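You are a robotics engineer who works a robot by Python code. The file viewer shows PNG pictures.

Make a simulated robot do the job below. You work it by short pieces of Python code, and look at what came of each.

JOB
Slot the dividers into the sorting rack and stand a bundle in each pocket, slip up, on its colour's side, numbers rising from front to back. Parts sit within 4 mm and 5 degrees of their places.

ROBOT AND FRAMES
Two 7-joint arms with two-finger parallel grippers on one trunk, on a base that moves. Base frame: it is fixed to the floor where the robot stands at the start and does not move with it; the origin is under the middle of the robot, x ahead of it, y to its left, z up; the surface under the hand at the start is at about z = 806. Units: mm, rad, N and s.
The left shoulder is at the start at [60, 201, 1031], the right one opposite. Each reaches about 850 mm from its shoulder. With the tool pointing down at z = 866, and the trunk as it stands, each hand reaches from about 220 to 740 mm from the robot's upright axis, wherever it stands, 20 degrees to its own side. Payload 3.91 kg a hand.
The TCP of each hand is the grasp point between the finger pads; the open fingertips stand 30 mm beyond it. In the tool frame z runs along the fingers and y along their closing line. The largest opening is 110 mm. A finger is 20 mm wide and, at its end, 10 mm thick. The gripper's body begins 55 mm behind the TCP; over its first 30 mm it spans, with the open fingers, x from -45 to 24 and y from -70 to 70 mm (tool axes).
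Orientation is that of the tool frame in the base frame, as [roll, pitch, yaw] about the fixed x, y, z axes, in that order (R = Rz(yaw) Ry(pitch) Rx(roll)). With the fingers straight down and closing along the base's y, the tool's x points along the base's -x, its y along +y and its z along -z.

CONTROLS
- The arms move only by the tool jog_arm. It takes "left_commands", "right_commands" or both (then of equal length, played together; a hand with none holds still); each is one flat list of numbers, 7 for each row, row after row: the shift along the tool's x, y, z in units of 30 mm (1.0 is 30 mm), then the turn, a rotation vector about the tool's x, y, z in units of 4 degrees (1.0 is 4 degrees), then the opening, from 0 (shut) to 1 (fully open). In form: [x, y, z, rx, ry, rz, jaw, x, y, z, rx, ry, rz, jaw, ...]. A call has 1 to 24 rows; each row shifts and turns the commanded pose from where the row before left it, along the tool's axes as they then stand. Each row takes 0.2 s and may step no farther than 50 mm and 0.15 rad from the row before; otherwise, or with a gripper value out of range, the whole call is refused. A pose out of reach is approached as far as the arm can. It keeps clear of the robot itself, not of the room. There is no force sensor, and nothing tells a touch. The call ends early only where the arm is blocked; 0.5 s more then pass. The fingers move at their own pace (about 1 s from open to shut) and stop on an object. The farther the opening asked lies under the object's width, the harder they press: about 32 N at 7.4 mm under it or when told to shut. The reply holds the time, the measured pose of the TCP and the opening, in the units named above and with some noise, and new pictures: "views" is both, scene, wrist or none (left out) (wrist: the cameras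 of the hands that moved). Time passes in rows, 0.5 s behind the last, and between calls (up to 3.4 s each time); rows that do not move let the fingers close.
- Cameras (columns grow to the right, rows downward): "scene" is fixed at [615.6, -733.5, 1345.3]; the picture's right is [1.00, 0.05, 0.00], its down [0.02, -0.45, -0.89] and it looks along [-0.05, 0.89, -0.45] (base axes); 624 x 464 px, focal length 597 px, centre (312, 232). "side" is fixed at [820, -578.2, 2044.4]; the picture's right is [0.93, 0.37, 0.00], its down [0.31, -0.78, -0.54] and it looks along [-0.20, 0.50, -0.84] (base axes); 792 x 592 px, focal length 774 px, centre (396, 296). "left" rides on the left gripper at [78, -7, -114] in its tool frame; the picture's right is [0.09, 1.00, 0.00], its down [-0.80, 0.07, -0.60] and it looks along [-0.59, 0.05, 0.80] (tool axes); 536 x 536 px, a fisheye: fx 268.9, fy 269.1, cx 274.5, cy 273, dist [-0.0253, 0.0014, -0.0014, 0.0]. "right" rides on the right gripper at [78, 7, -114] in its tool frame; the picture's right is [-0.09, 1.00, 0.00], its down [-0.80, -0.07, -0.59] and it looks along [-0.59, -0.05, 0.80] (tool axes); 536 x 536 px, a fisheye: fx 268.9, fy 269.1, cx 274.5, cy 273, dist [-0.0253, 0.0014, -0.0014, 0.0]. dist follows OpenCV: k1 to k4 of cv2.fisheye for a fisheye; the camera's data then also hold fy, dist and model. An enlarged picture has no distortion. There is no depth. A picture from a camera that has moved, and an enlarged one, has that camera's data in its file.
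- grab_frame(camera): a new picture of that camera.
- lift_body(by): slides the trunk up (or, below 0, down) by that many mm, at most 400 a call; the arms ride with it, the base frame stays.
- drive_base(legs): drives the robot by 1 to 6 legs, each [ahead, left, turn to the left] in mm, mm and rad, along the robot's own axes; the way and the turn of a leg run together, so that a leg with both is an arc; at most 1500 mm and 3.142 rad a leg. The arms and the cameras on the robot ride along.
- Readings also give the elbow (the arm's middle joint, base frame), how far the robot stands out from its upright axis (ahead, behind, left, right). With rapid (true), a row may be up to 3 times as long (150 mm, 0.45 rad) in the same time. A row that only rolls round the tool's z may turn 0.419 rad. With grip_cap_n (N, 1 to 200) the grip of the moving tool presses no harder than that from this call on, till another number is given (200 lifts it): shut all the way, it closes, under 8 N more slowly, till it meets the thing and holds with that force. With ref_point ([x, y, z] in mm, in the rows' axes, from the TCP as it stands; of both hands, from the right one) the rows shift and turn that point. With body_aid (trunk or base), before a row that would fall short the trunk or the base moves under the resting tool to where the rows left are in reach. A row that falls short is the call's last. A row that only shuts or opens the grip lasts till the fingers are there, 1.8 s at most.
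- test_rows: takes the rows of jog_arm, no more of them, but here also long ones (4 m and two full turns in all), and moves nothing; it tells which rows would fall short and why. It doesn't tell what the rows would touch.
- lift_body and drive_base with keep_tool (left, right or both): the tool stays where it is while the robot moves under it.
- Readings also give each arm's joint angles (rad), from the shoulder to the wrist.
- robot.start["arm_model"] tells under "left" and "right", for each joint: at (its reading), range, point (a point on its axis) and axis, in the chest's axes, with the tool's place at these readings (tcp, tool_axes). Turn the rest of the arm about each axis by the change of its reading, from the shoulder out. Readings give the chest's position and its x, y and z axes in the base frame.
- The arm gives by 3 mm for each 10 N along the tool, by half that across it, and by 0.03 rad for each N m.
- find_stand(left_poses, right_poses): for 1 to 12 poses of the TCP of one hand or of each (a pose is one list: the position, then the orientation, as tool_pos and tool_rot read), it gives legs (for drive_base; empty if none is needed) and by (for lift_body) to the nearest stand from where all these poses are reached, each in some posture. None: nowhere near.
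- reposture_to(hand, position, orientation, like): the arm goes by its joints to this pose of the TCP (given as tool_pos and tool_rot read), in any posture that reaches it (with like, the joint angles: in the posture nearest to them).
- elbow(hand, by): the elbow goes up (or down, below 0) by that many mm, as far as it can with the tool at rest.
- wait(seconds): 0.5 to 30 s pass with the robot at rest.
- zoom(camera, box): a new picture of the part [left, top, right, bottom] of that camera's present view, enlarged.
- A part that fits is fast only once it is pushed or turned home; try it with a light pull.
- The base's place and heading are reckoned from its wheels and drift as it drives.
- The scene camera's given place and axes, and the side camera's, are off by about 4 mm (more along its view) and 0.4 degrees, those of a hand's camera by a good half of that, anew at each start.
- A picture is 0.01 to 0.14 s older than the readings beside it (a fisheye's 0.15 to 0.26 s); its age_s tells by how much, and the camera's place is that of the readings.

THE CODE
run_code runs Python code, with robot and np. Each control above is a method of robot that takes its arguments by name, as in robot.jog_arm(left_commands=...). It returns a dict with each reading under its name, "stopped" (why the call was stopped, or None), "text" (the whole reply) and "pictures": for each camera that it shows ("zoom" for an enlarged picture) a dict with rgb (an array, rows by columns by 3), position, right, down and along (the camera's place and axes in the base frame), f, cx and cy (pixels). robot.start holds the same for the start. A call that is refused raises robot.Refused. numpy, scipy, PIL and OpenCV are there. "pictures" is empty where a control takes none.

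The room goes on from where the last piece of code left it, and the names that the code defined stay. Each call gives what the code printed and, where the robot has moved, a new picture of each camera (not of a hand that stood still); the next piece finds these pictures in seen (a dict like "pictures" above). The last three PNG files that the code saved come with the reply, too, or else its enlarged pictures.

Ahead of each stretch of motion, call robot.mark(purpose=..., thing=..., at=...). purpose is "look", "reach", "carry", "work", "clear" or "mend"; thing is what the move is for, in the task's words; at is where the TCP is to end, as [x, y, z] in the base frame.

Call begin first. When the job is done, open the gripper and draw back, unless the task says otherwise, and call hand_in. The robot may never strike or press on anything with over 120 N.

Request:
begin()

```text
The code runs in /workdir/runs/start0.
time: 0.0
left_tool_pos: [371.3, 245.3, 1163.0]
left_tool_rot: [3.141, -0.001, -3.14]
left_opening: 110.1
left_joint angles: [-0.168, 0.021, 0.066, 1.571, -0.342, 1.632, 0.229]
left_elbow: [65.7, 314.3, 1347.1]
right_tool_pos: [376.0, -28.3, 1155.1]
right_tool_rot: [3.142, 0.0, 3.141]
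right_opening: 110.1
right_joint angles: [-0.773, 0.342, -0.073, 1.447, -0.241, 1.585, 0.728]
right_elbow: [141.8, -237.8, 1354.2]
trunk travel left (down, up): [-475.0, 115.0]
robot x, y, heading: [0.6, -0.2, -0.002]
stands out: [429.0, 287.0, 386.0, 309.0]
chest position: [0.3, 0.6, 1031.6]
chest axes: [[1.0, 0.0, -0.0013], [0.0, 1.0, -0.0005], [0.0013, 0.0005, 1.0]]
at 0 s; pictures: scene, right, left, side
```

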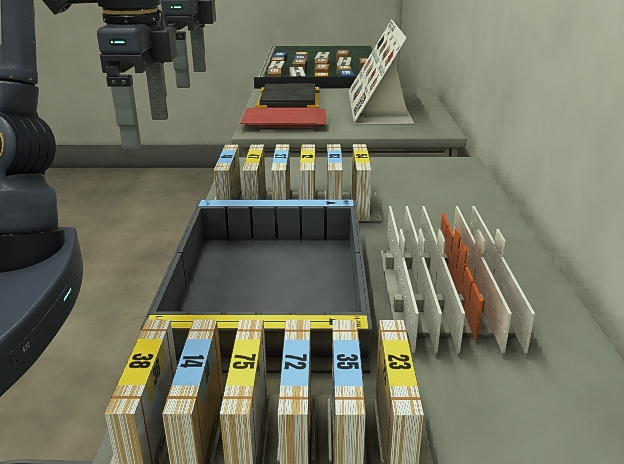

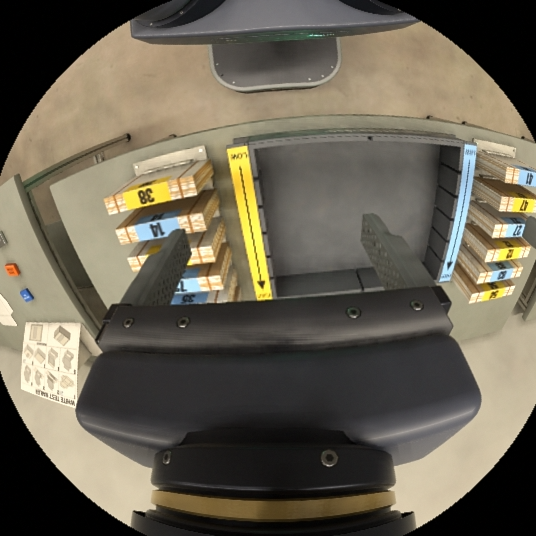

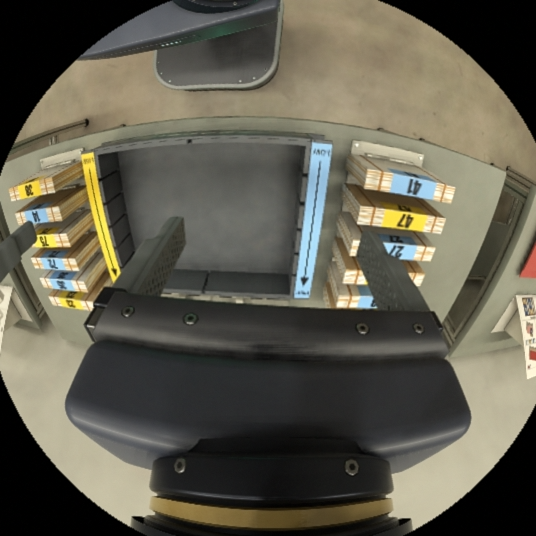

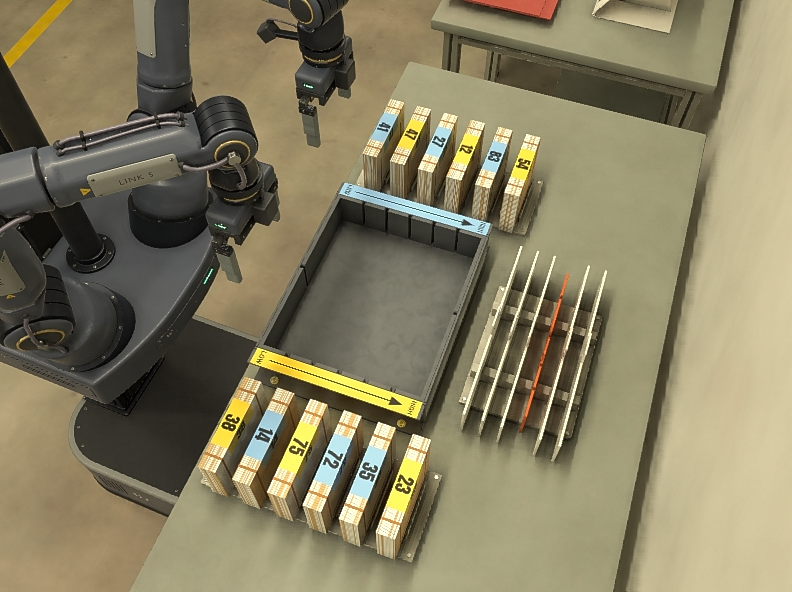

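```python
import numpy as np, cv2
from PIL import Image
print(robot.start.keys())
print(robot.start['arm_model'])
def save(p,name):
    Image.fromarray(p['rgb']).save(name)
Z={}
def zm(cam,box,name):
    r=robot.zoom(camera=cam,box=box)
    p=r['pictures']['zoom']; Z[name]=p; save(p,name+'.png')
    print(name,{k:(v if k!='rgb' else v.shape) for k,v in p.items()})
    return p
zm('side',[440,230,640,480],'a1')
zm('scene',[370,190,550,370],'a2')
zm('side',[230,170,510,440],'a3')
```

```text
dict_keys(['stopped', 'text', 'time', 'left_tool_pos', 'left_tool_rot', 'left_opening', 'left_joint angles', 'left_elbow', 'right_tool_pos', 'right_tool_rot', 'right_opening', 'right_joint angles', 'right_elbow', 'trunk travel left (down, up)', 'robot x, y, heading', 'stands out', 'chest position', 'chest axes', 'pictures', 'arm_model'])
{'left': {'at': [-0.16825, 0.02007, 0.06702, 1.5701, -0.34208, 1.63223, 0.22794], 'range': [[-2.25147, 2.25147], [-1.46608, 2.05949], [-2.56563, 2.56563], [0.03491, 2.6529], [-2.86234, 2.86234], [-2.00713, 2.00713], [-3.00197, 3.00197]], 'point': [[58.9, 145.8, -150.8], [58.7, 200.9, 0.4], [60.6, 235.3, 95.8], [65.0, 315.5, 318.3], [162.1, 293.0, 324.6], [368.3, 245.2, 337.9], [368.5, 245.2, 267.9]], 'axis': [[-0.0012, 0.3424, 0.9396], [0.1678, 0.9263, -0.3374], [-0.0186, -0.3392, -0.9405], [0.2334, 0.9132, -0.334], [-0.9722, 0.2255, -0.0628], [0.2259, 0.9742, 0.0009], [-0.0016, -0.0006, 1.0]], 'slides': [False, False, False, False, False, False, False], 'tcp': [368.7, 245.3, 132.9], 'tool_axes': [[-1.0, -0.0001, -0.0016], [-0.0001, 1.0, 0.0006], [0.0016, 0.0006, -1.0]]}, 'right': {'at': [-0.77318, 0.34208, -0.07278, 1.44601, -0.24086, 1.58441, 0.72693], 'range': [[-2.25147, 2.25147], [-1.46608, 2.05949], [-2.56563, 2.56563], [0.03491, 2.6529], [-2.86234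, 2.86234], [-2.00713, 2.00713], [-3.00197, 3.00197]], 'point': [[58.9, -146.7, -151.0], [58.7, -201.9, 0.2], [82.9, -212.4, 98.1], [139.4, -236.9, 326.5], [214.1, -170.6, 328.1], [372.7, -29.7, 331.3], [372.8, -29.7, 261.3]], 'axis': [[0.0012, 0.3434, -0.9392], [-0.6987, 0.6722, 0.2449], [0.2389, -0.1035, 0.9655], [-0.6478, 0.7238, 0.2378], [0.7475, 0.6641, 0.0151], [-0.6642, 0.7476, -0.0008], [0.0017, 0.0005, -1.0]], 'slides': [False, False, False, False, False, False, False], 'tcp': [373.0, -29.6, 126.3], 'tool_axes': [[-1.0, 0.0007, -0.0017], [0.0007, 1.0, 0.0005], [0.0017, 0.0005, -1.0]]}}
a1 {'position': array([ 820. , -578.2, 2044.4]), 'right': array([0.9286, 0.3711, 0.    ]), 'down': array([ 0.3118, -0.7801, -0.5425]), 'along': array([-0.2013,  0.5037, -0.8401]), 'f': 1832.1, 'cx': 55.0, 'cy': 156.3, 'age_s': 0.086, 'rgb': (592, 792, 3)}
a2 {'position': array([ 615.6, -733.5, 1345.3]), 'right': array([0.9987, 0.051 , 0.    ]), 'down': array([ 0.023 , -0.4504, -0.8925]), 'along': array([-0.0455,  0.8914, -0.451 ]), 'f': 1537.9, 'cx': -69.5, 'cy': 108.3, 'age_s': 0.114, 'rgb': (464, 624, 3)}
a3 {'position': array([ 820. , -578.2, 2044.4]), 'right': array([0.9286, 0.3711, 0.    ]), 'down': array([ 0.3118, -0.7801, -0.5425]), 'along': array([-0.2013,  0.5037, -0.8401]), 'f': 1696.4, 'cx': 453.0, 'cy': 276.3, 'age_s': 0.086, 'rgb': (592, 792, 3)}
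at 0 s; pictures: a1.png, a2.png, a3.png
```

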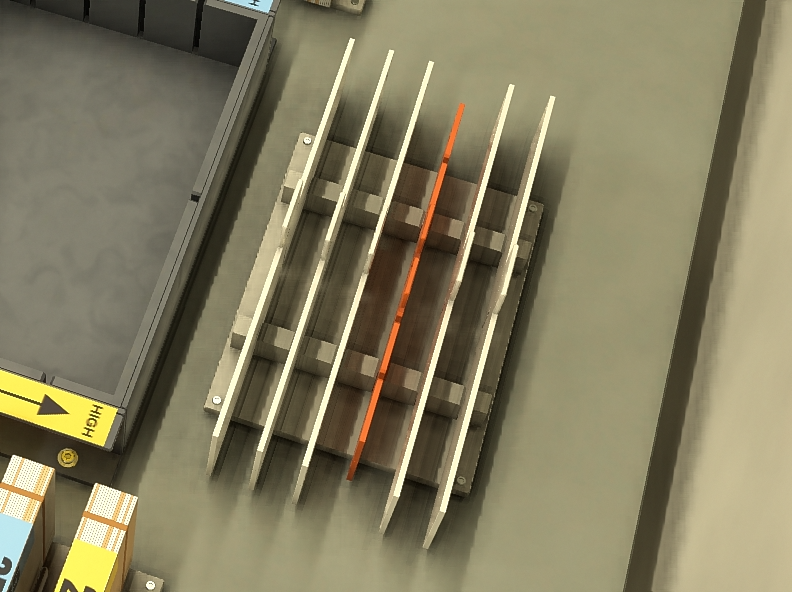

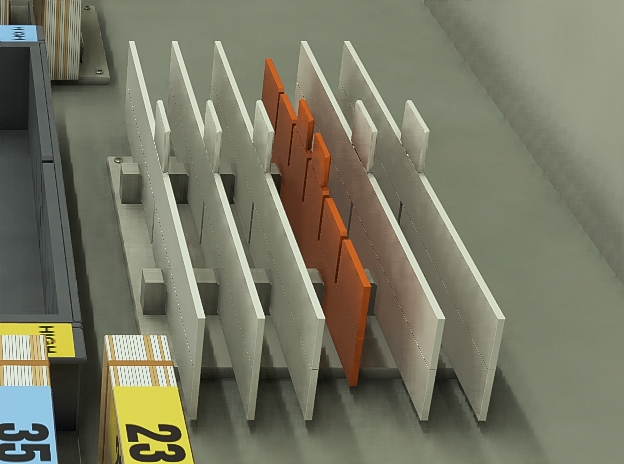

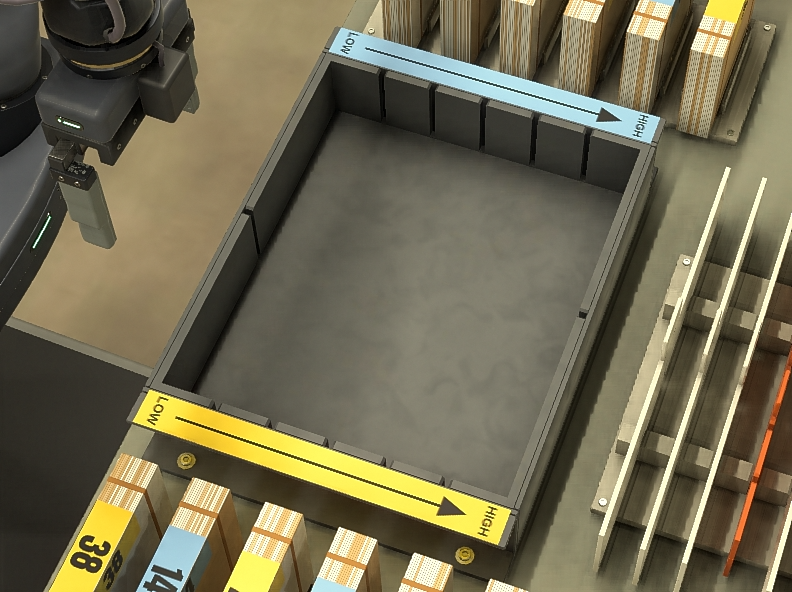

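```python
zm('scene',[420,200,524,278],'b1')
zm('scene',[400,270,540,375],'b2')
zm('side',[490,250,622,349],'b3')
```

```text
b1 {'position': array([ 615.6, -733.5, 1345.3]), 'right': array([0.9987, 0.051 , 0.    ]), 'down': array([ 0.023 , -0.4504, -0.8925]), 'along': array([-0.0455,  0.8914, -0.451 ]), 'f': 3549.0, 'cx': -639.8, 'cy': 190.4, 'age_s': 0.114, 'rgb': (464, 624, 3)}
b2 {'position': array([ 615.6, -733.5, 1345.3]), 'right': array([0.9987, 0.051 , 0.    ]), 'down': array([ 0.023 , -0.4504, -0.8925]), 'along': array([-0.0455,  0.8914, -0.451 ]), 'f': 2636.4, 'cx': -386.2, 'cy': -167.9, 'age_s': 0.114, 'rgb': (464, 624, 3)}
b3 {'position': array([ 820. , -578.2, 2044.4]), 'right': array([0.9286, 0.3711, 0.    ]), 'down': array([ 0.3118, -0.7801, -0.5425]), 'along': array([-0.2013,  0.5037, -0.8401]), 'f': 4626.6, 'cx': -560.8, 'cy': 275.1, 'age_s': 0.086, 'rgb': (592, 792, 3)}
at 0 s; pictures: b1.png, b2.png, b3.png
```

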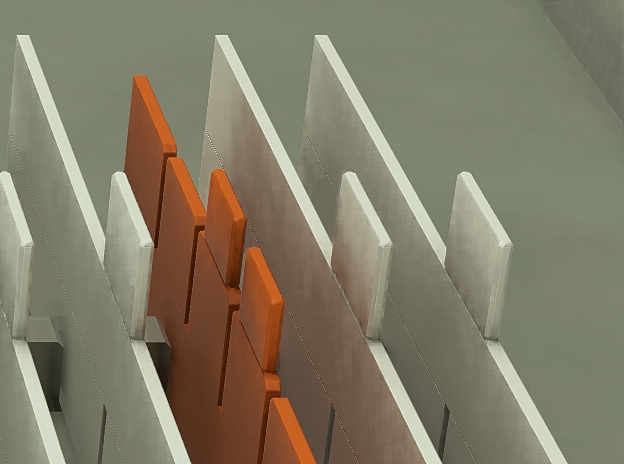

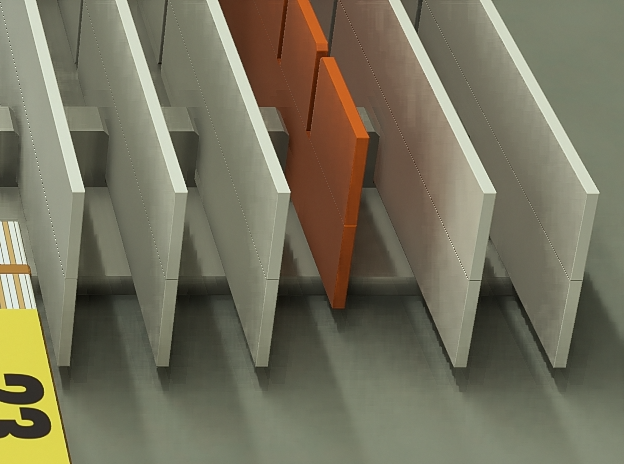

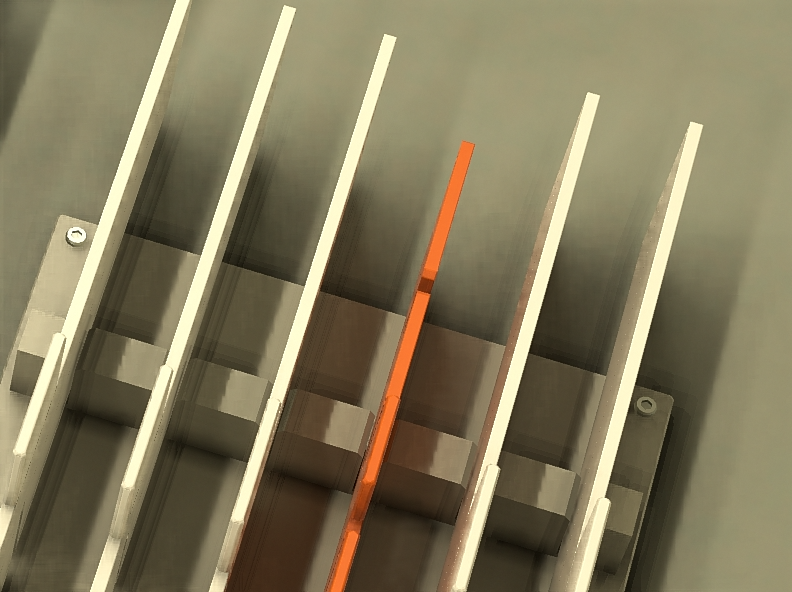

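```python
zm('side',[340,80,560,245],'c1')
zm('side',[185,365,455,567],'c2')
zm('scene',[190,130,400,287],'c3')
```

```text
c1 {'position': array([ 820. , -578.2, 2044.4]), 'right': array([0.9286, 0.3711, 0.    ]), 'down': array([ 0.3118, -0.7801, -0.5425]), 'along': array([-0.2013,  0.5037, -0.8401]), 'f': 2776.0, 'cx': 202.3, 'cy': 775.0, 'age_s': 0.086, 'rgb': (592, 792, 3)}
c2 {'position': array([ 820. , -578.2, 2044.4]), 'right': array([0.9286, 0.3711, 0.    ]), 'down': array([ 0.3118, -0.7801, -0.5425]), 'along': array([-0.2013,  0.5037, -0.8401]), 'f': 2267.5, 'cx': 618.7, 'cy': -202.2, 'age_s': 0.086, 'rgb': (592, 792, 3)}
c3 {'position': array([ 615.6, -733.5, 1345.3]), 'right': array([0.9987, 0.051 , 0.    ]), 'down': array([ 0.023 , -0.4504, -0.8925]), 'along': array([-0.0455,  0.8914, -0.451 ]), 'f': 1763.2, 'cx': 362.2, 'cy': 301.5, 'age_s': 0.114, 'rgb': (464, 624, 3)}
at 0 s; pictures: c1.png, c2.png, c3.png
```

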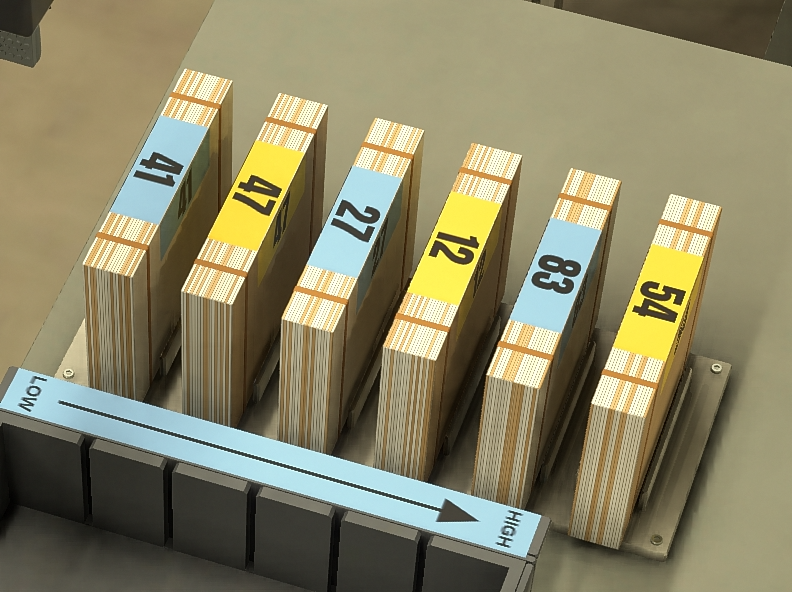

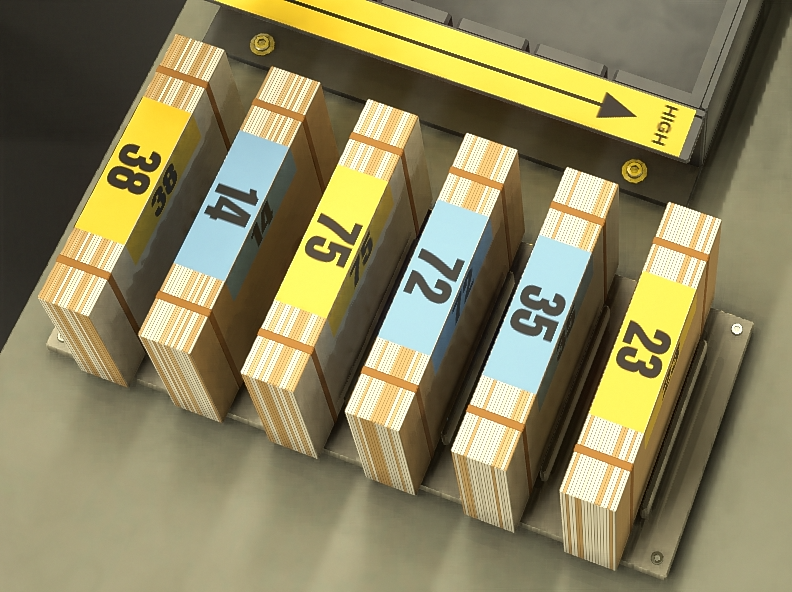

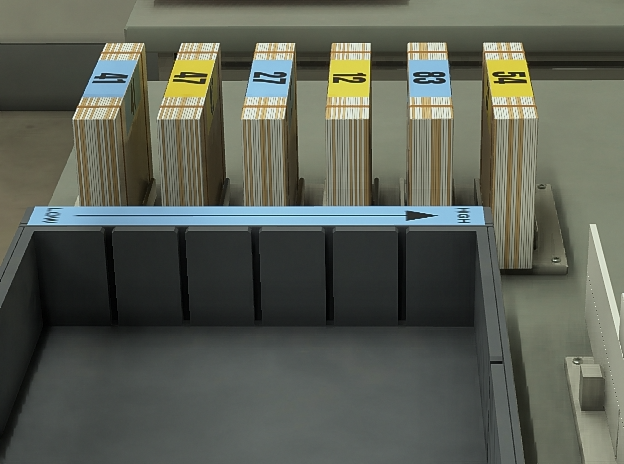

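```python
for k,p in robot.start['pictures'].items():
    print(k,{a:(v if a!='rgb' else v.shape) for a,v in p.items()})
zm('left',[240,130,400,310],'d1')
zm('left',[80,120,260,310],'d2')
zm('right',[215,120,395,310],'d3')
```

```text
scene {'position': array([ 615.6, -733.5, 1345.3]), 'right': array([0.9987, 0.051 , 0.    ]), 'down': array([ 0.023 , -0.4504, -0.8925]), 'along': array([-0.0455,  0.8914, -0.451 ]), 'f': 596.6, 'cx': 312.0, 'cy': 232.0, 'age_s': 0.114, 'rgb': (464, 624, 3)}
right {'position': array([ 298.3,  -20.4, 1270.1]), 'right': array([ 0.0883,  0.9961, -0.0012]), 'down': array([ 0.802 , -0.0704,  0.5932]), 'along': array([ 0.5909, -0.0534, -0.805 ]), 'f': 268.9, 'cx': 274.5, 'cy': 273.0, 'fy': 269.1, 'dist': array([-0.0253,  0.0014, -0.0014,  0.    ]), 'model': 'fisheye', 'age_s': 0.201, 'rgb': (536, 536, 3)}
left {'position': array([ 293.8,  239.3, 1275.7]), 'right': array([-0.0876,  0.9961, -0.0028]), 'down': array([0.8011, 0.0721, 0.5941]), 'along': array([ 0.5921,  0.0499, -0.8044]), 'f': 268.9, 'cx': 274.5, 'cy': 273.0, 'fy': 269.1, 'dist': array([-0.0253,  0.0014, -0.0014,  0.    ]), 'model': 'fisheye', 'age_s': 0.206, 'rgb': (536, 536, 3)}
side {'position': array([ 820. , -578.2, 2044.4]), 'right': array([0.9286, 0.3711, 0.    ]), 'down': array([ 0.3118, -0.7801, -0.5425]), 'along': array([-0.2013,  0.5037, -0.8401]), 'f': 773.7, 'cx': 396.0, 'cy': 296.0, 'age_s': 0.086, 'rgb': (592, 792, 3)}
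d1 {'position': array([ 293.8,  239.3, 1275.7]), 'right': array([-0.0876,  0.9961, -0.0028]), 'down': array([0.8011, 0.0721, 0.5941]), 'along': array([ 0.5921,  0.0499, -0.8044]), 'f': 666.1, 'cx': 124.4, 'cy': 435.6, 'age_s': 0.206, 'rgb': (536, 536, 3)}
d2 {'position': array([ 293.8,  239.3, 1275.7]), 'right': array([-0.0876,  0.9961, -0.0028]), 'down': array([0.8011, 0.0721, 0.5941]), 'along': array([ 0.5921,  0.0499, -0.8044]), 'f': 523.2, 'cx': 564.1, 'cy': 444.4, 'age_s': 0.206, 'rgb': (536, 536, 3)}
d3 {'position': array([ 298.3,  -20.4, 1270.1]), 'right': array([ 0.0883,  0.9961, -0.0012]), 'down': array([ 0.802 , -0.0704,  0.5932]), 'along': array([ 0.5909, -0.0534, -0.805 ]), 'f': 625.2, 'cx': 173.6, 'cy': 442.4, 'age_s': 0.201, 'rgb': (536, 536, 3)}
at 0 s; pictures: d1.png, d2.png, d3.png
```

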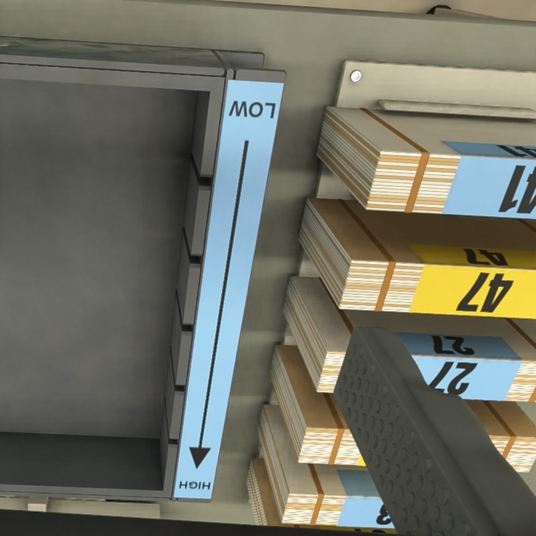

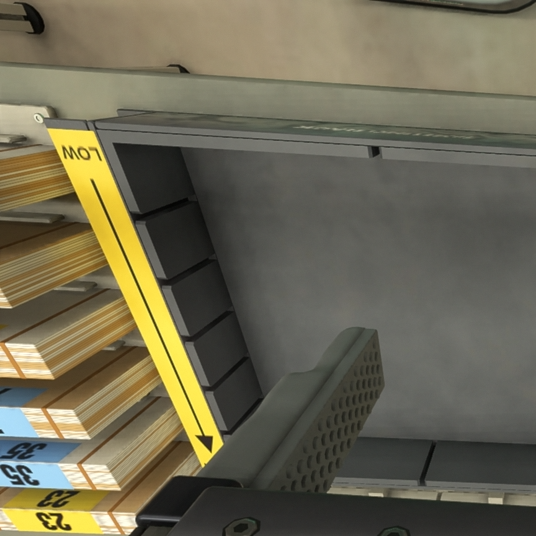

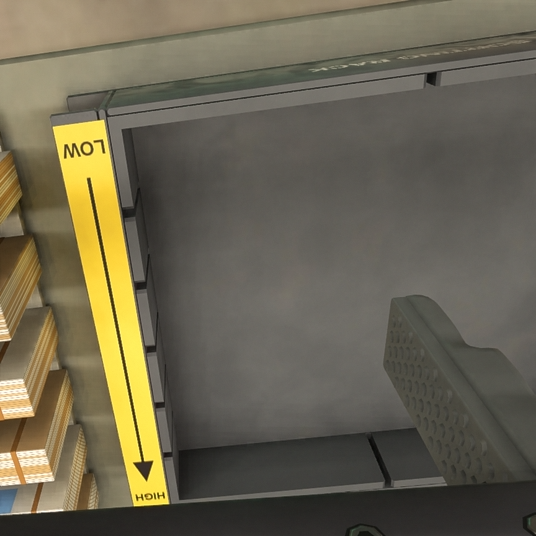

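```python
from scipy.spatial.transform import Rotation as Rot
from scipy.optimize import least_squares
np.set_printoptions(precision=2,suppress=True,linewidth=160)
def camR(p):
    M=np.array([p['right'],p['down'],p['along']],float).T
    U,S,Vt=np.linalg.svd(M); return U@Vt
def ray(p,uv):
    u,v=uv
    if p.get('model')=='fisheye':
        x=(u-p['cx'])/p['f']; y=(v-p['cy'])/p['fy']; td=np.hypot(x,y); k=p['dist']; t=td
        for _ in range(20):
            t=td/(1+k[0]*t**2+k[1]*t**4+k[2]*t**6+k[3]*t**8)
        d=np.array([np.sin(t)*x/max(td,1e-9),np.sin(t)*y/max(td,1e-9),np.cos(t)])
    else:
        d=np.array([(u-p['cx'])/p['f'],(v-p['cy'])/p['f'],1.]); d/=np.linalg.norm(d)
    return np.array(p['position'],float),camR(p)@d
def proj(p,X):
    X=np.asarray(X,float); c=(X-p['position'])@camR(p)
    if p.get('model')=='fisheye':
        r=np.hypot(c[...,0],c[...,1]); t=np.arctan2(r,c[...,2]); k=p['dist']
        td=t*(1+k[0]*t**2+k[1]*t**4+k[2]*t**6+k[3]*t**8)
        return np.stack([p['cx']+p['f']*td*c[...,0]/r,p['cy']+p['fy']*td*c[...,1]/r],-1)
    return np.stack([p['cx']+p['f']*c[...,0]/c[...,2],p['cy']+p['f']*c[...,1]/c[...,2]],-1)
def tri(obs):
    A=np.zeros((3,3));b=np.zeros(3);rs=[]
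    for p,uv in obs:
        p=Z[p] if isinstance(p,str) else p
        o,d=ray(p,uv);M=np.eye(3)-np.outer(d,d);A+=M;b+=M@o;rs.append((o,M))
    X=np.linalg.solve(A,b)
    return X,np.array([np.linalg.norm(M@(X-o)) for o,M in rs])
def onz(p,uv,z):
    p=Z[p] if isinstance(p,str) else p
    o,d=ray(p,uv); return o+d*(z-o[2])/d[2]
print('blue low out',tri([('a3',(340,28)),('c3',(36,207)),('d1',(283,83))]))
print('blue low in',tri([('a3',(329,52)),('c3',(29,225)),('d1',(229,80))]))
print('blue hi out',tri([('a3',(663,118)),('c3',(483,207)),('d1',(211,498))]))
print('blue hi in',tri([('a3',(655,142)),('c3',(485,225)),('d1',(175,498))]))
print('yel low out',tri([('a3',(133,422)),('d2',(49,128)),('d3',(53,127))]))
print('yel low in',tri([('a3',(148,391)),('d2',(96,131)),('d3',(105,120))]))
print('front slot',tri([('a3',(249,210)),('d2',(374,150)),('d3',(432,78))]))
print('back slot',tri([('a3',(582,315)),('c3',(496,362))]))
for nm,a,b in [('w1 far',(351,40),(132,41)),('w2 far',(391,51),(175,41)),('w3 far',(431,62),(218,41)),('o far',(461,104),(269,59)),('w4 far',(512,85),(304,41)),('w5 far',(552,97),(347,41)),('w1 near',(217,436),(201,318)),('w5 near',(443,511),(501,318)),('o near',(352,470),(366,287))]:
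    print(nm,tri([('a1',a),('a2',b)]))
print('41 corner',tri([('c1',(83,266)),('c3',(73,119)),('d1',(381,151))]))
print('41 corner',tri([('c1',(133,277)),('c3',(117,119)),('d1',(366,209))]))
print('41 corner far',tri([('c1',(233,80)),('c3',(144,43))]))
print('54 corner',tri([('c1',(643,416)),('c3',(537,119))]))
print('54 corner far',tri([('c1',(721,207)),('c3',(523,43))]))
print('screw',tri([('c1',(69,374)),('d1',(356,76))]),tri([('c1',(656,540)),('c3',(556,260))]))
```

```text
blue low out (array([345.5 , 330.09, 874.3 ]), array([3.29, 2.48, 1.87]))
blue low in (array([347.16, 300.95, 874.09]), array([3.17, 2.24, 1.68]))
blue hi out (array([645.07, 340.98, 874.73]), array([4.72, 4.19, 2.  ]))
blue hi in (array([646.6 , 312.2 , 875.37]), array([5.26, 4.86, 2.2 ]))
yel low out (array([359.5 , -95.29, 876.87]), array([0.05, 0.88, 0.91]))
yel low in (array([358.24, -65.72, 876.47]), array([0.95, 1.26, 0.76]))
front slot (array([354.7 , 117.01, 877.72]), array([3.05, 1.1 , 2.2 ]))
back slot (array([648.04, 129.38, 872.26]), array([2.05, 2.05]))
w1 far (array([714.29, 312.98, 874.77]), array([2.6, 2.6]))
w2 far (array([746.45, 314.59, 874.67]), array([2.91, 2.91]))
w3 far (array([778.47, 316.08, 874.66]), array([3.1, 3.1]))
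o far (array([811.16, 285.47, 875.07]), array([2.72, 2.72]))
w4 far (array([842.54, 318.26, 874.93]), array([3.68, 3.68]))
w5 far (array([874.07, 318.23, 875.62]), array([3.78, 3.78]))
w1 near (array([726.92, -49.22, 877.12]), array([2.65, 2.65]))
w5 near (array([885.62, -44.54, 878.91]), array([3.52, 3.52]))
o near (array([816.61, -44.76, 894.75]), array([7.22, 7.22]))
41 corner (array([365.6 , 376.7 , 918.66]), array([3.37, 3.05, 1.89]))
41 corner (array([394.83, 378.23, 919.06]), array([3.77, 2.84, 2.17]))
41 corner far (array([384.57, 553.37, 911.5 ]), array([2.41, 2.41]))
54 corner (array([679.29, 395.97, 915.04]), array([2.55, 2.55]))
54 corner far (array([675.13, 558.27, 914.59]), array([2.97, 2.97]))
screw (array([348.35, 387.92, 812.49]), array([2.1, 2.1])) (array([698.53, 407.72, 803.7 ]), array([2.9, 2.9]))
at 0 s; pictures: none, as the robot has not moved
```

```python
S=robot.start['pictures']
for k in S: Z['s_'+k]=S[k]
print('green',tri([('s_scene',(67,295)),('s_side',(210,275))]))
zm('side',[0,150,400,592],'e1')
zm('right',[110,0,440,170],'e2')
zm('scene',[0,160,240,464],'e3')
print(onz('s_side',(410,62),806),onz('s_side',(130,592),806),onz('s_side',(704,135),806),onz('s_side',(612,592),806))
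```

```text
green (array([172.19,  72.83, 810.92]), array([0.65, 0.65]))
e1 {'position': array([ 820. , -578.2, 2044.4]), 'right': array([0.93, 0.37, 0.  ]), 'down': array([ 0.31, -0.78, -0.54]), 'along': array([-0.2 ,  0.5 , -0.84]), 'f': 1036.3, 'cx': 530.4, 'cy': 195.5, 'age_s': 0.086, 'rgb': (592, 792, 3)}
e2 {'position': array([ 298.3,  -20.4, 1270.1]), 'right': array([ 0.09,  1.  , -0.  ]), 'down': array([ 0.8 , -0.07,  0.59]), 'along': array([ 0.59, -0.05, -0.81]), 'f': 124.9, 'cx': 267.8, 'cy': 267.8, 'age_s': 0.201, 'rgb': (536, 536, 3)}
e3 {'position': array([ 615.6, -733.5, 1345.3]), 'right': array([1.  , 0.05, 0.  ]), 'down': array([ 0.02, -0.45, -0.89]), 'along': array([-0.05,  0.89, -0.45]), 'f': 910.6, 'cx': 476.2, 'cy': 109.9, 'age_s': 0.114, 'rgb': (464, 624, 3)}
[309.27 789.07 806.  ] [ 345.64 -486.37  806.  ] [996.22 807.65 806.  ] [1029.49 -213.06  806.  ]
at 0 s; pictures: e1.png, e2.png, e3.png
```

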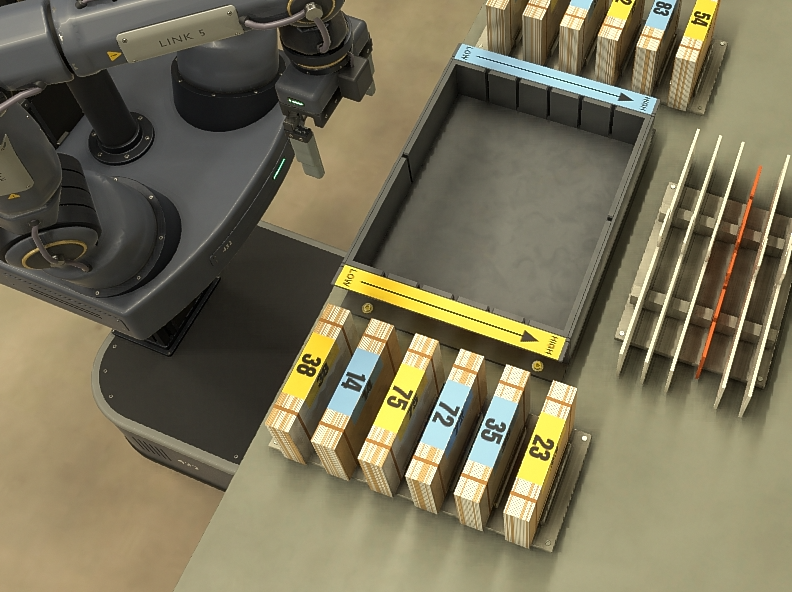

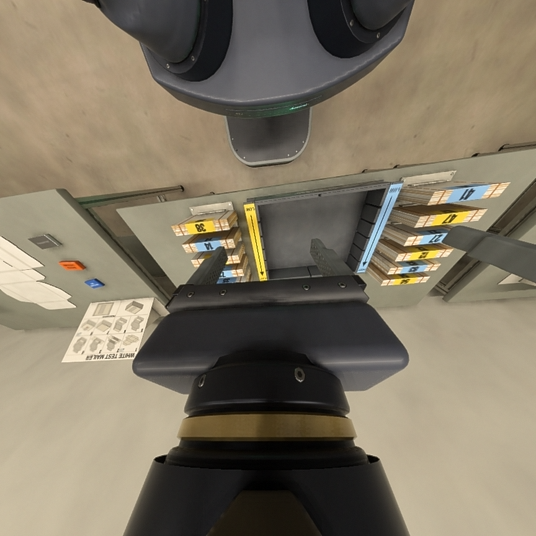

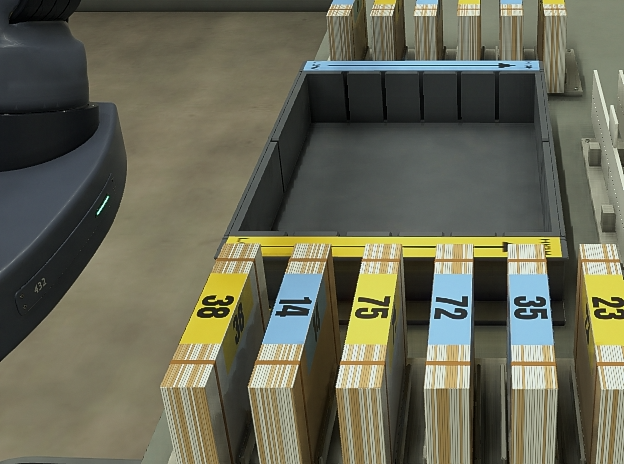

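```python
zm('scene',[195,185,299,262],'f1')
zm('right',[232,135,292,215],'f2')
zm('side',[325,170,457,269],'f3')
for i in range(4):
    r=robot.grab_frame(camera='left'); p=r['pictures']['left']; print(p['position'],p['right'].tolist(),p['down'].tolist())
print(r.keys()); print(r['text'])
```

```text
f1 {'position': array([ 615.6, -733.5, 1345.3]), 'right': array([1.  , 0.05, 0.  ]), 'down': array([ 0.02, -0.45, -0.89]), 'along': array([-0.05,  0.89, -0.45]), 'f': 3579.6, 'cx': 702.0, 'cy': 283.0, 'age_s': 0.114, 'rgb': (464, 624, 3)}
f2 {'position': array([ 298.3,  -20.4, 1270.1]), 'right': array([ 0.09,  1.  , -0.  ]), 'down': array([ 0.8 , -0.07,  0.59]), 'along': array([ 0.59, -0.05, -0.81]), 'f': 1514.4, 'cx': 347.1, 'cy': 868.1, 'age_s': 0.201, 'rgb': (536, 536, 3)}
f3 {'position': array([ 820. , -578.2, 2044.4]), 'right': array([0.93, 0.37, 0.  ]), 'down': array([ 0.31, -0.78, -0.54]), 'along': array([-0.2 ,  0.5 , -0.84]), 'f': 4626.6, 'cx': 425.9, 'cy': 753.5, 'age_s': 0.086, 'rgb': (592, 792, 3)}
[ 293.8  239.3 1275.7] [-0.0876, 0.9961, -0.0028] [0.8011, 0.0721, 0.5941]
[ 293.8  239.3 1275.7] [-0.0876, 0.9961, -0.0028] [0.8011, 0.0721, 0.5941]
[ 293.8  239.3 1275.7] [-0.0876, 0.9961, -0.0028] [0.8011, 0.0721, 0.5941]
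[ 293.8  239.3 1275.7] [-0.0876, 0.9961, -0.0028] [0.8011, 0.0721, 0.5941]
dict_keys(['stopped', 'text', 'taken', 'pictures'])
taken
at 0 s; pictures: f1.png, f2.png, f3.png
```

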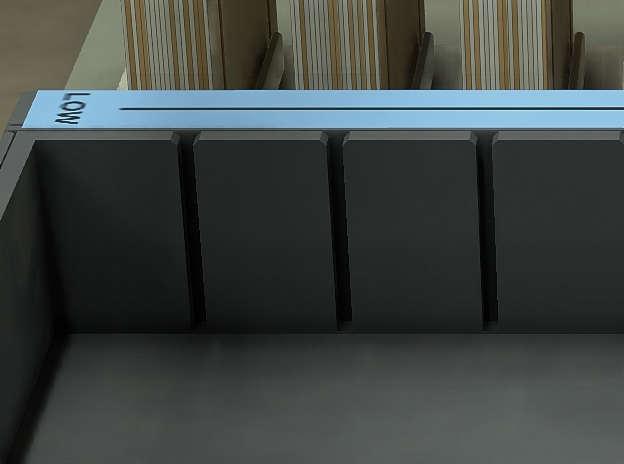

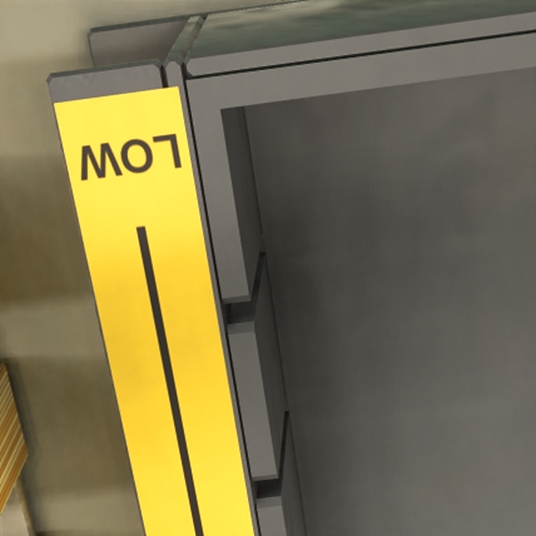

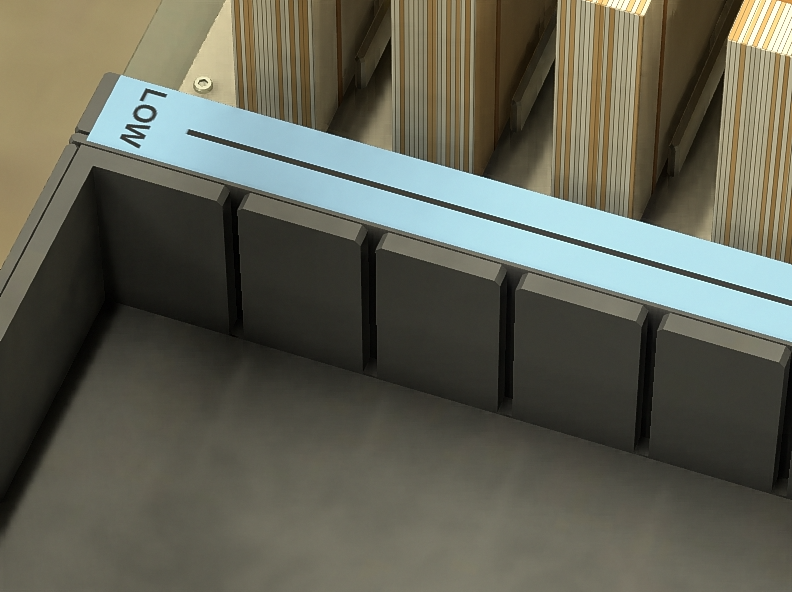

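```python
FIX={'scene':dict(w=104,h=77,W=624,H=464),'side':dict(w=132,h=98,W=792,H=592)}
def mosaic(cam,box):
    F=FIX[cam]; p0=S[cam]
    out=np.zeros((F['H']*6,F['W']*6,3),np.uint8)
    xs=list(range(box[0],box[2],F['w'])); ys=list(range(box[1],box[3],F['h']))
    for x in xs:
        for y in ys:
            x=min(x,F['W']-F['w']); y=min(y,F['H']-F['h'])
            p=robot.zoom(camera=cam,box=[x,y,x+F['w'],y+F['h']])['pictures']['zoom']
            ox=6*p0['cx']-p['cx']; oy=6*p0['cy']-p['cy']
            assert abs(ox-round(ox))<0.11 and abs(oy-round(oy))<0.11,(ox,oy)
            ox=int(round(ox));oy=int(round(oy)); im=p['rgb']
            y0=max(0,oy);y1=min(out.shape[0],oy+im.shape[0]);x0=max(0,ox);x1=min(out.shape[1],ox+im.shape[1])
            out[y0:y1,x0:x1]=im[y0-oy:y1-oy,x0-ox:x1-ox]
    return dict(position=p0['position'],right=p0['right'],down=p0['down'],along=p0['along'],f=p['f'],cx=6*p0['cx'],cy=6*p0['cy'],rgb=out,cam=cam)
Z['Msc']=mosaic('scene',[90,130,560,464])
Z['Msi']=mosaic('side',[180,90,620,570])
def crop(p,box,name,scale=1,gamma=1.0,grid=None,segs=None,pts=None):
    p=Z[p] if isinstance(p,str) else p
    x0,y0,x1,y1=[int(v) for v in box]
    x0=max(x0,0);y0=max(y0,0)
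    im=p['rgb'][y0:y1,x0:x1].astype(float)/255
    im=(im**gamma*255).astype(np.uint8)
    im=cv2.resize(im,None,fx=scale,fy=scale,interpolation=cv2.INTER_CUBIC if scale>=1 else cv2.INTER_AREA)
    im=np.ascontiguousarray(im)
    T=lambda uv:(int(round(((uv[0]-x0)*scale-0.5)*16)),int(round(((uv[1]-y0)*scale-0.5)*16)))
    if segs is not None:
        for a,b in segs: cv2.line(im,T(a),T(b),(255,0,255),1,cv2.LINE_AA,4)
    if pts is not None:
        for a in pts: cv2.circle(im,T(a),24,(0,255,0),1,cv2.LINE_AA,4)
    if grid:
        for x in range((x0//grid+1)*grid,x1,grid):
            X=int((x-x0)*scale); cv2.line(im,(X,0),(X,8),(255,0,0),1); cv2.putText(im,str(x),(X+2,18),0,0.35,(255,0,0),1)
        for y in range((y0//grid+1)*grid,y1,grid):
            Y=int((y-y0)*scale); cv2.line(im,(0,Y),(8,Y),(255,0,0),1); cv2.putText(im,str(y),(10,Y+4),0,0.35,(255,0,0),1)
    if name: Image.fromarray(im).save(name+'.png')
    return im
crop('Msc',[860,1150,2260,2150],'g1',gamma=0.7,grid=100)
crop('Msi',[1460,1900,2660,2700],'g2',gamma=0.7,grid=100)
crop('Msi',[2000,1050,3000,1900],'g3',gamma=0.7,grid=100)
```

```text
at 0 s; pictures: g1.png, g2.png, g3.png
```

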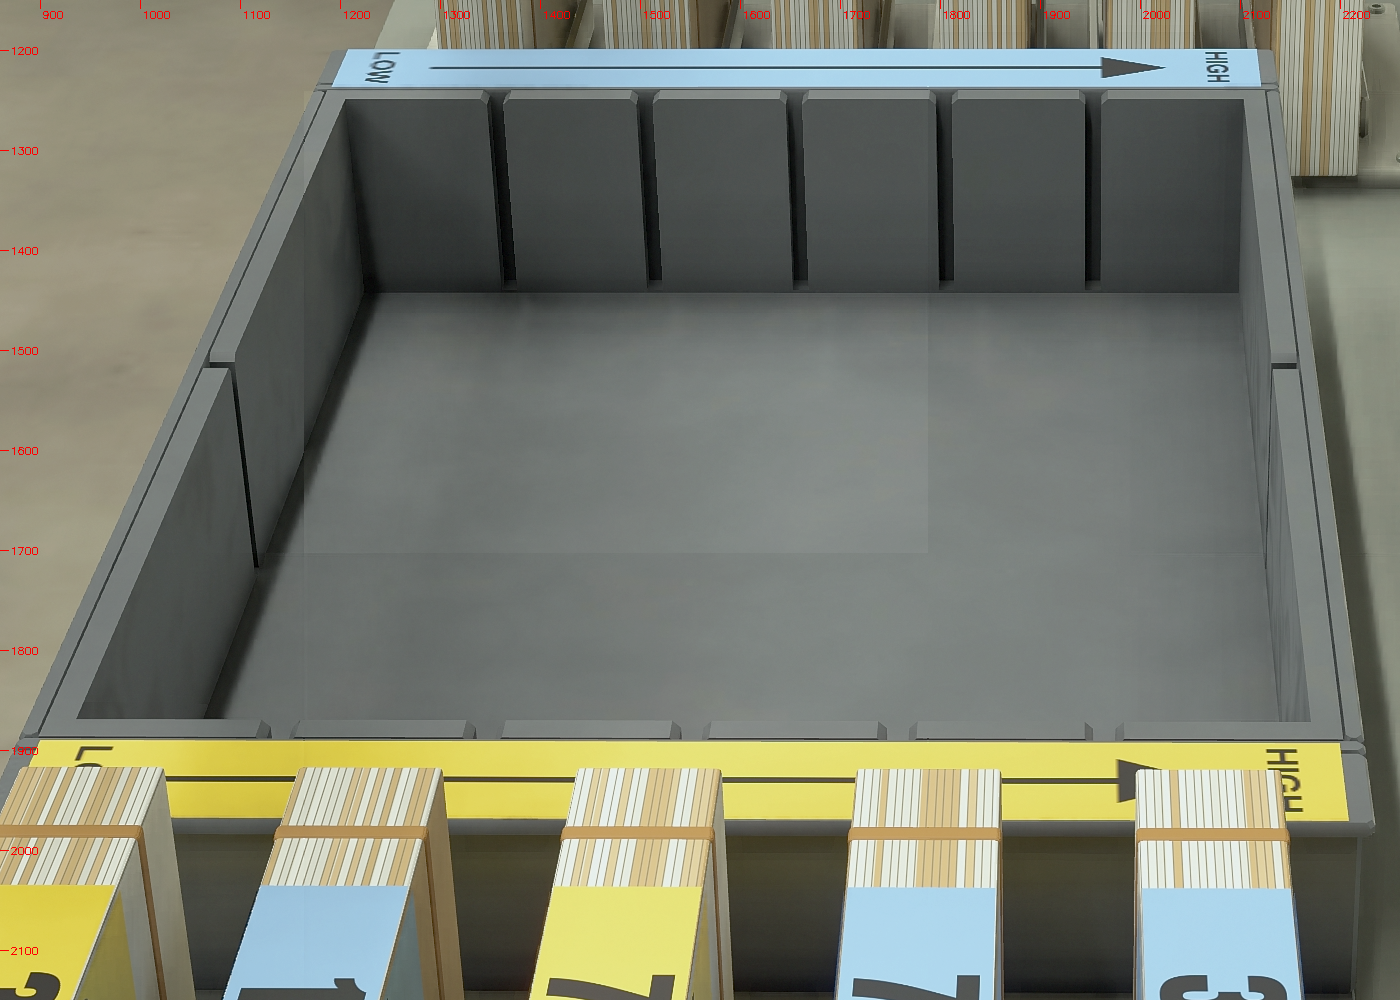

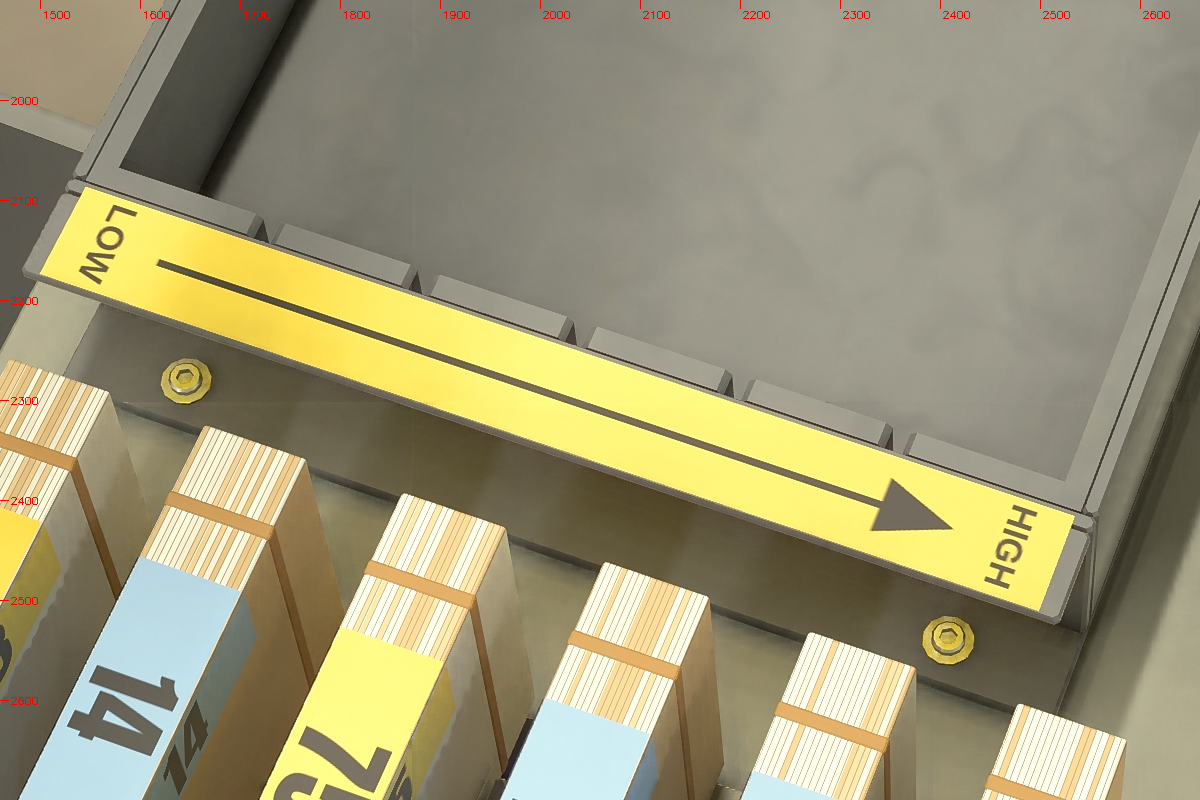

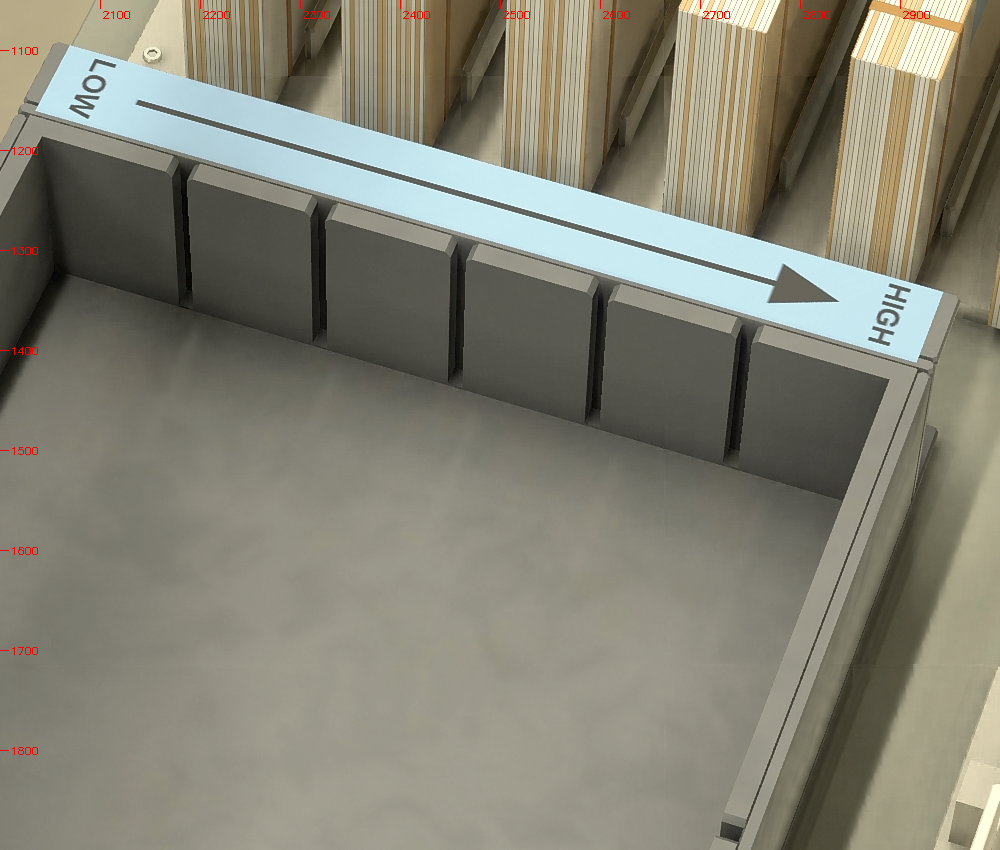

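```python
crop('Msc',[2250,1190,3250,2190],'h1',gamma=1.0,grid=100)
crop('Msi',[2720,1440,3700,2800],'h2',gamma=1.3,grid=100)
crop('Msi',[1520,1130,2140,2130],'h3',gamma=0.7,grid=100)
```

```text
at 0 s; pictures: h1.png, h2.png, h3.png
```

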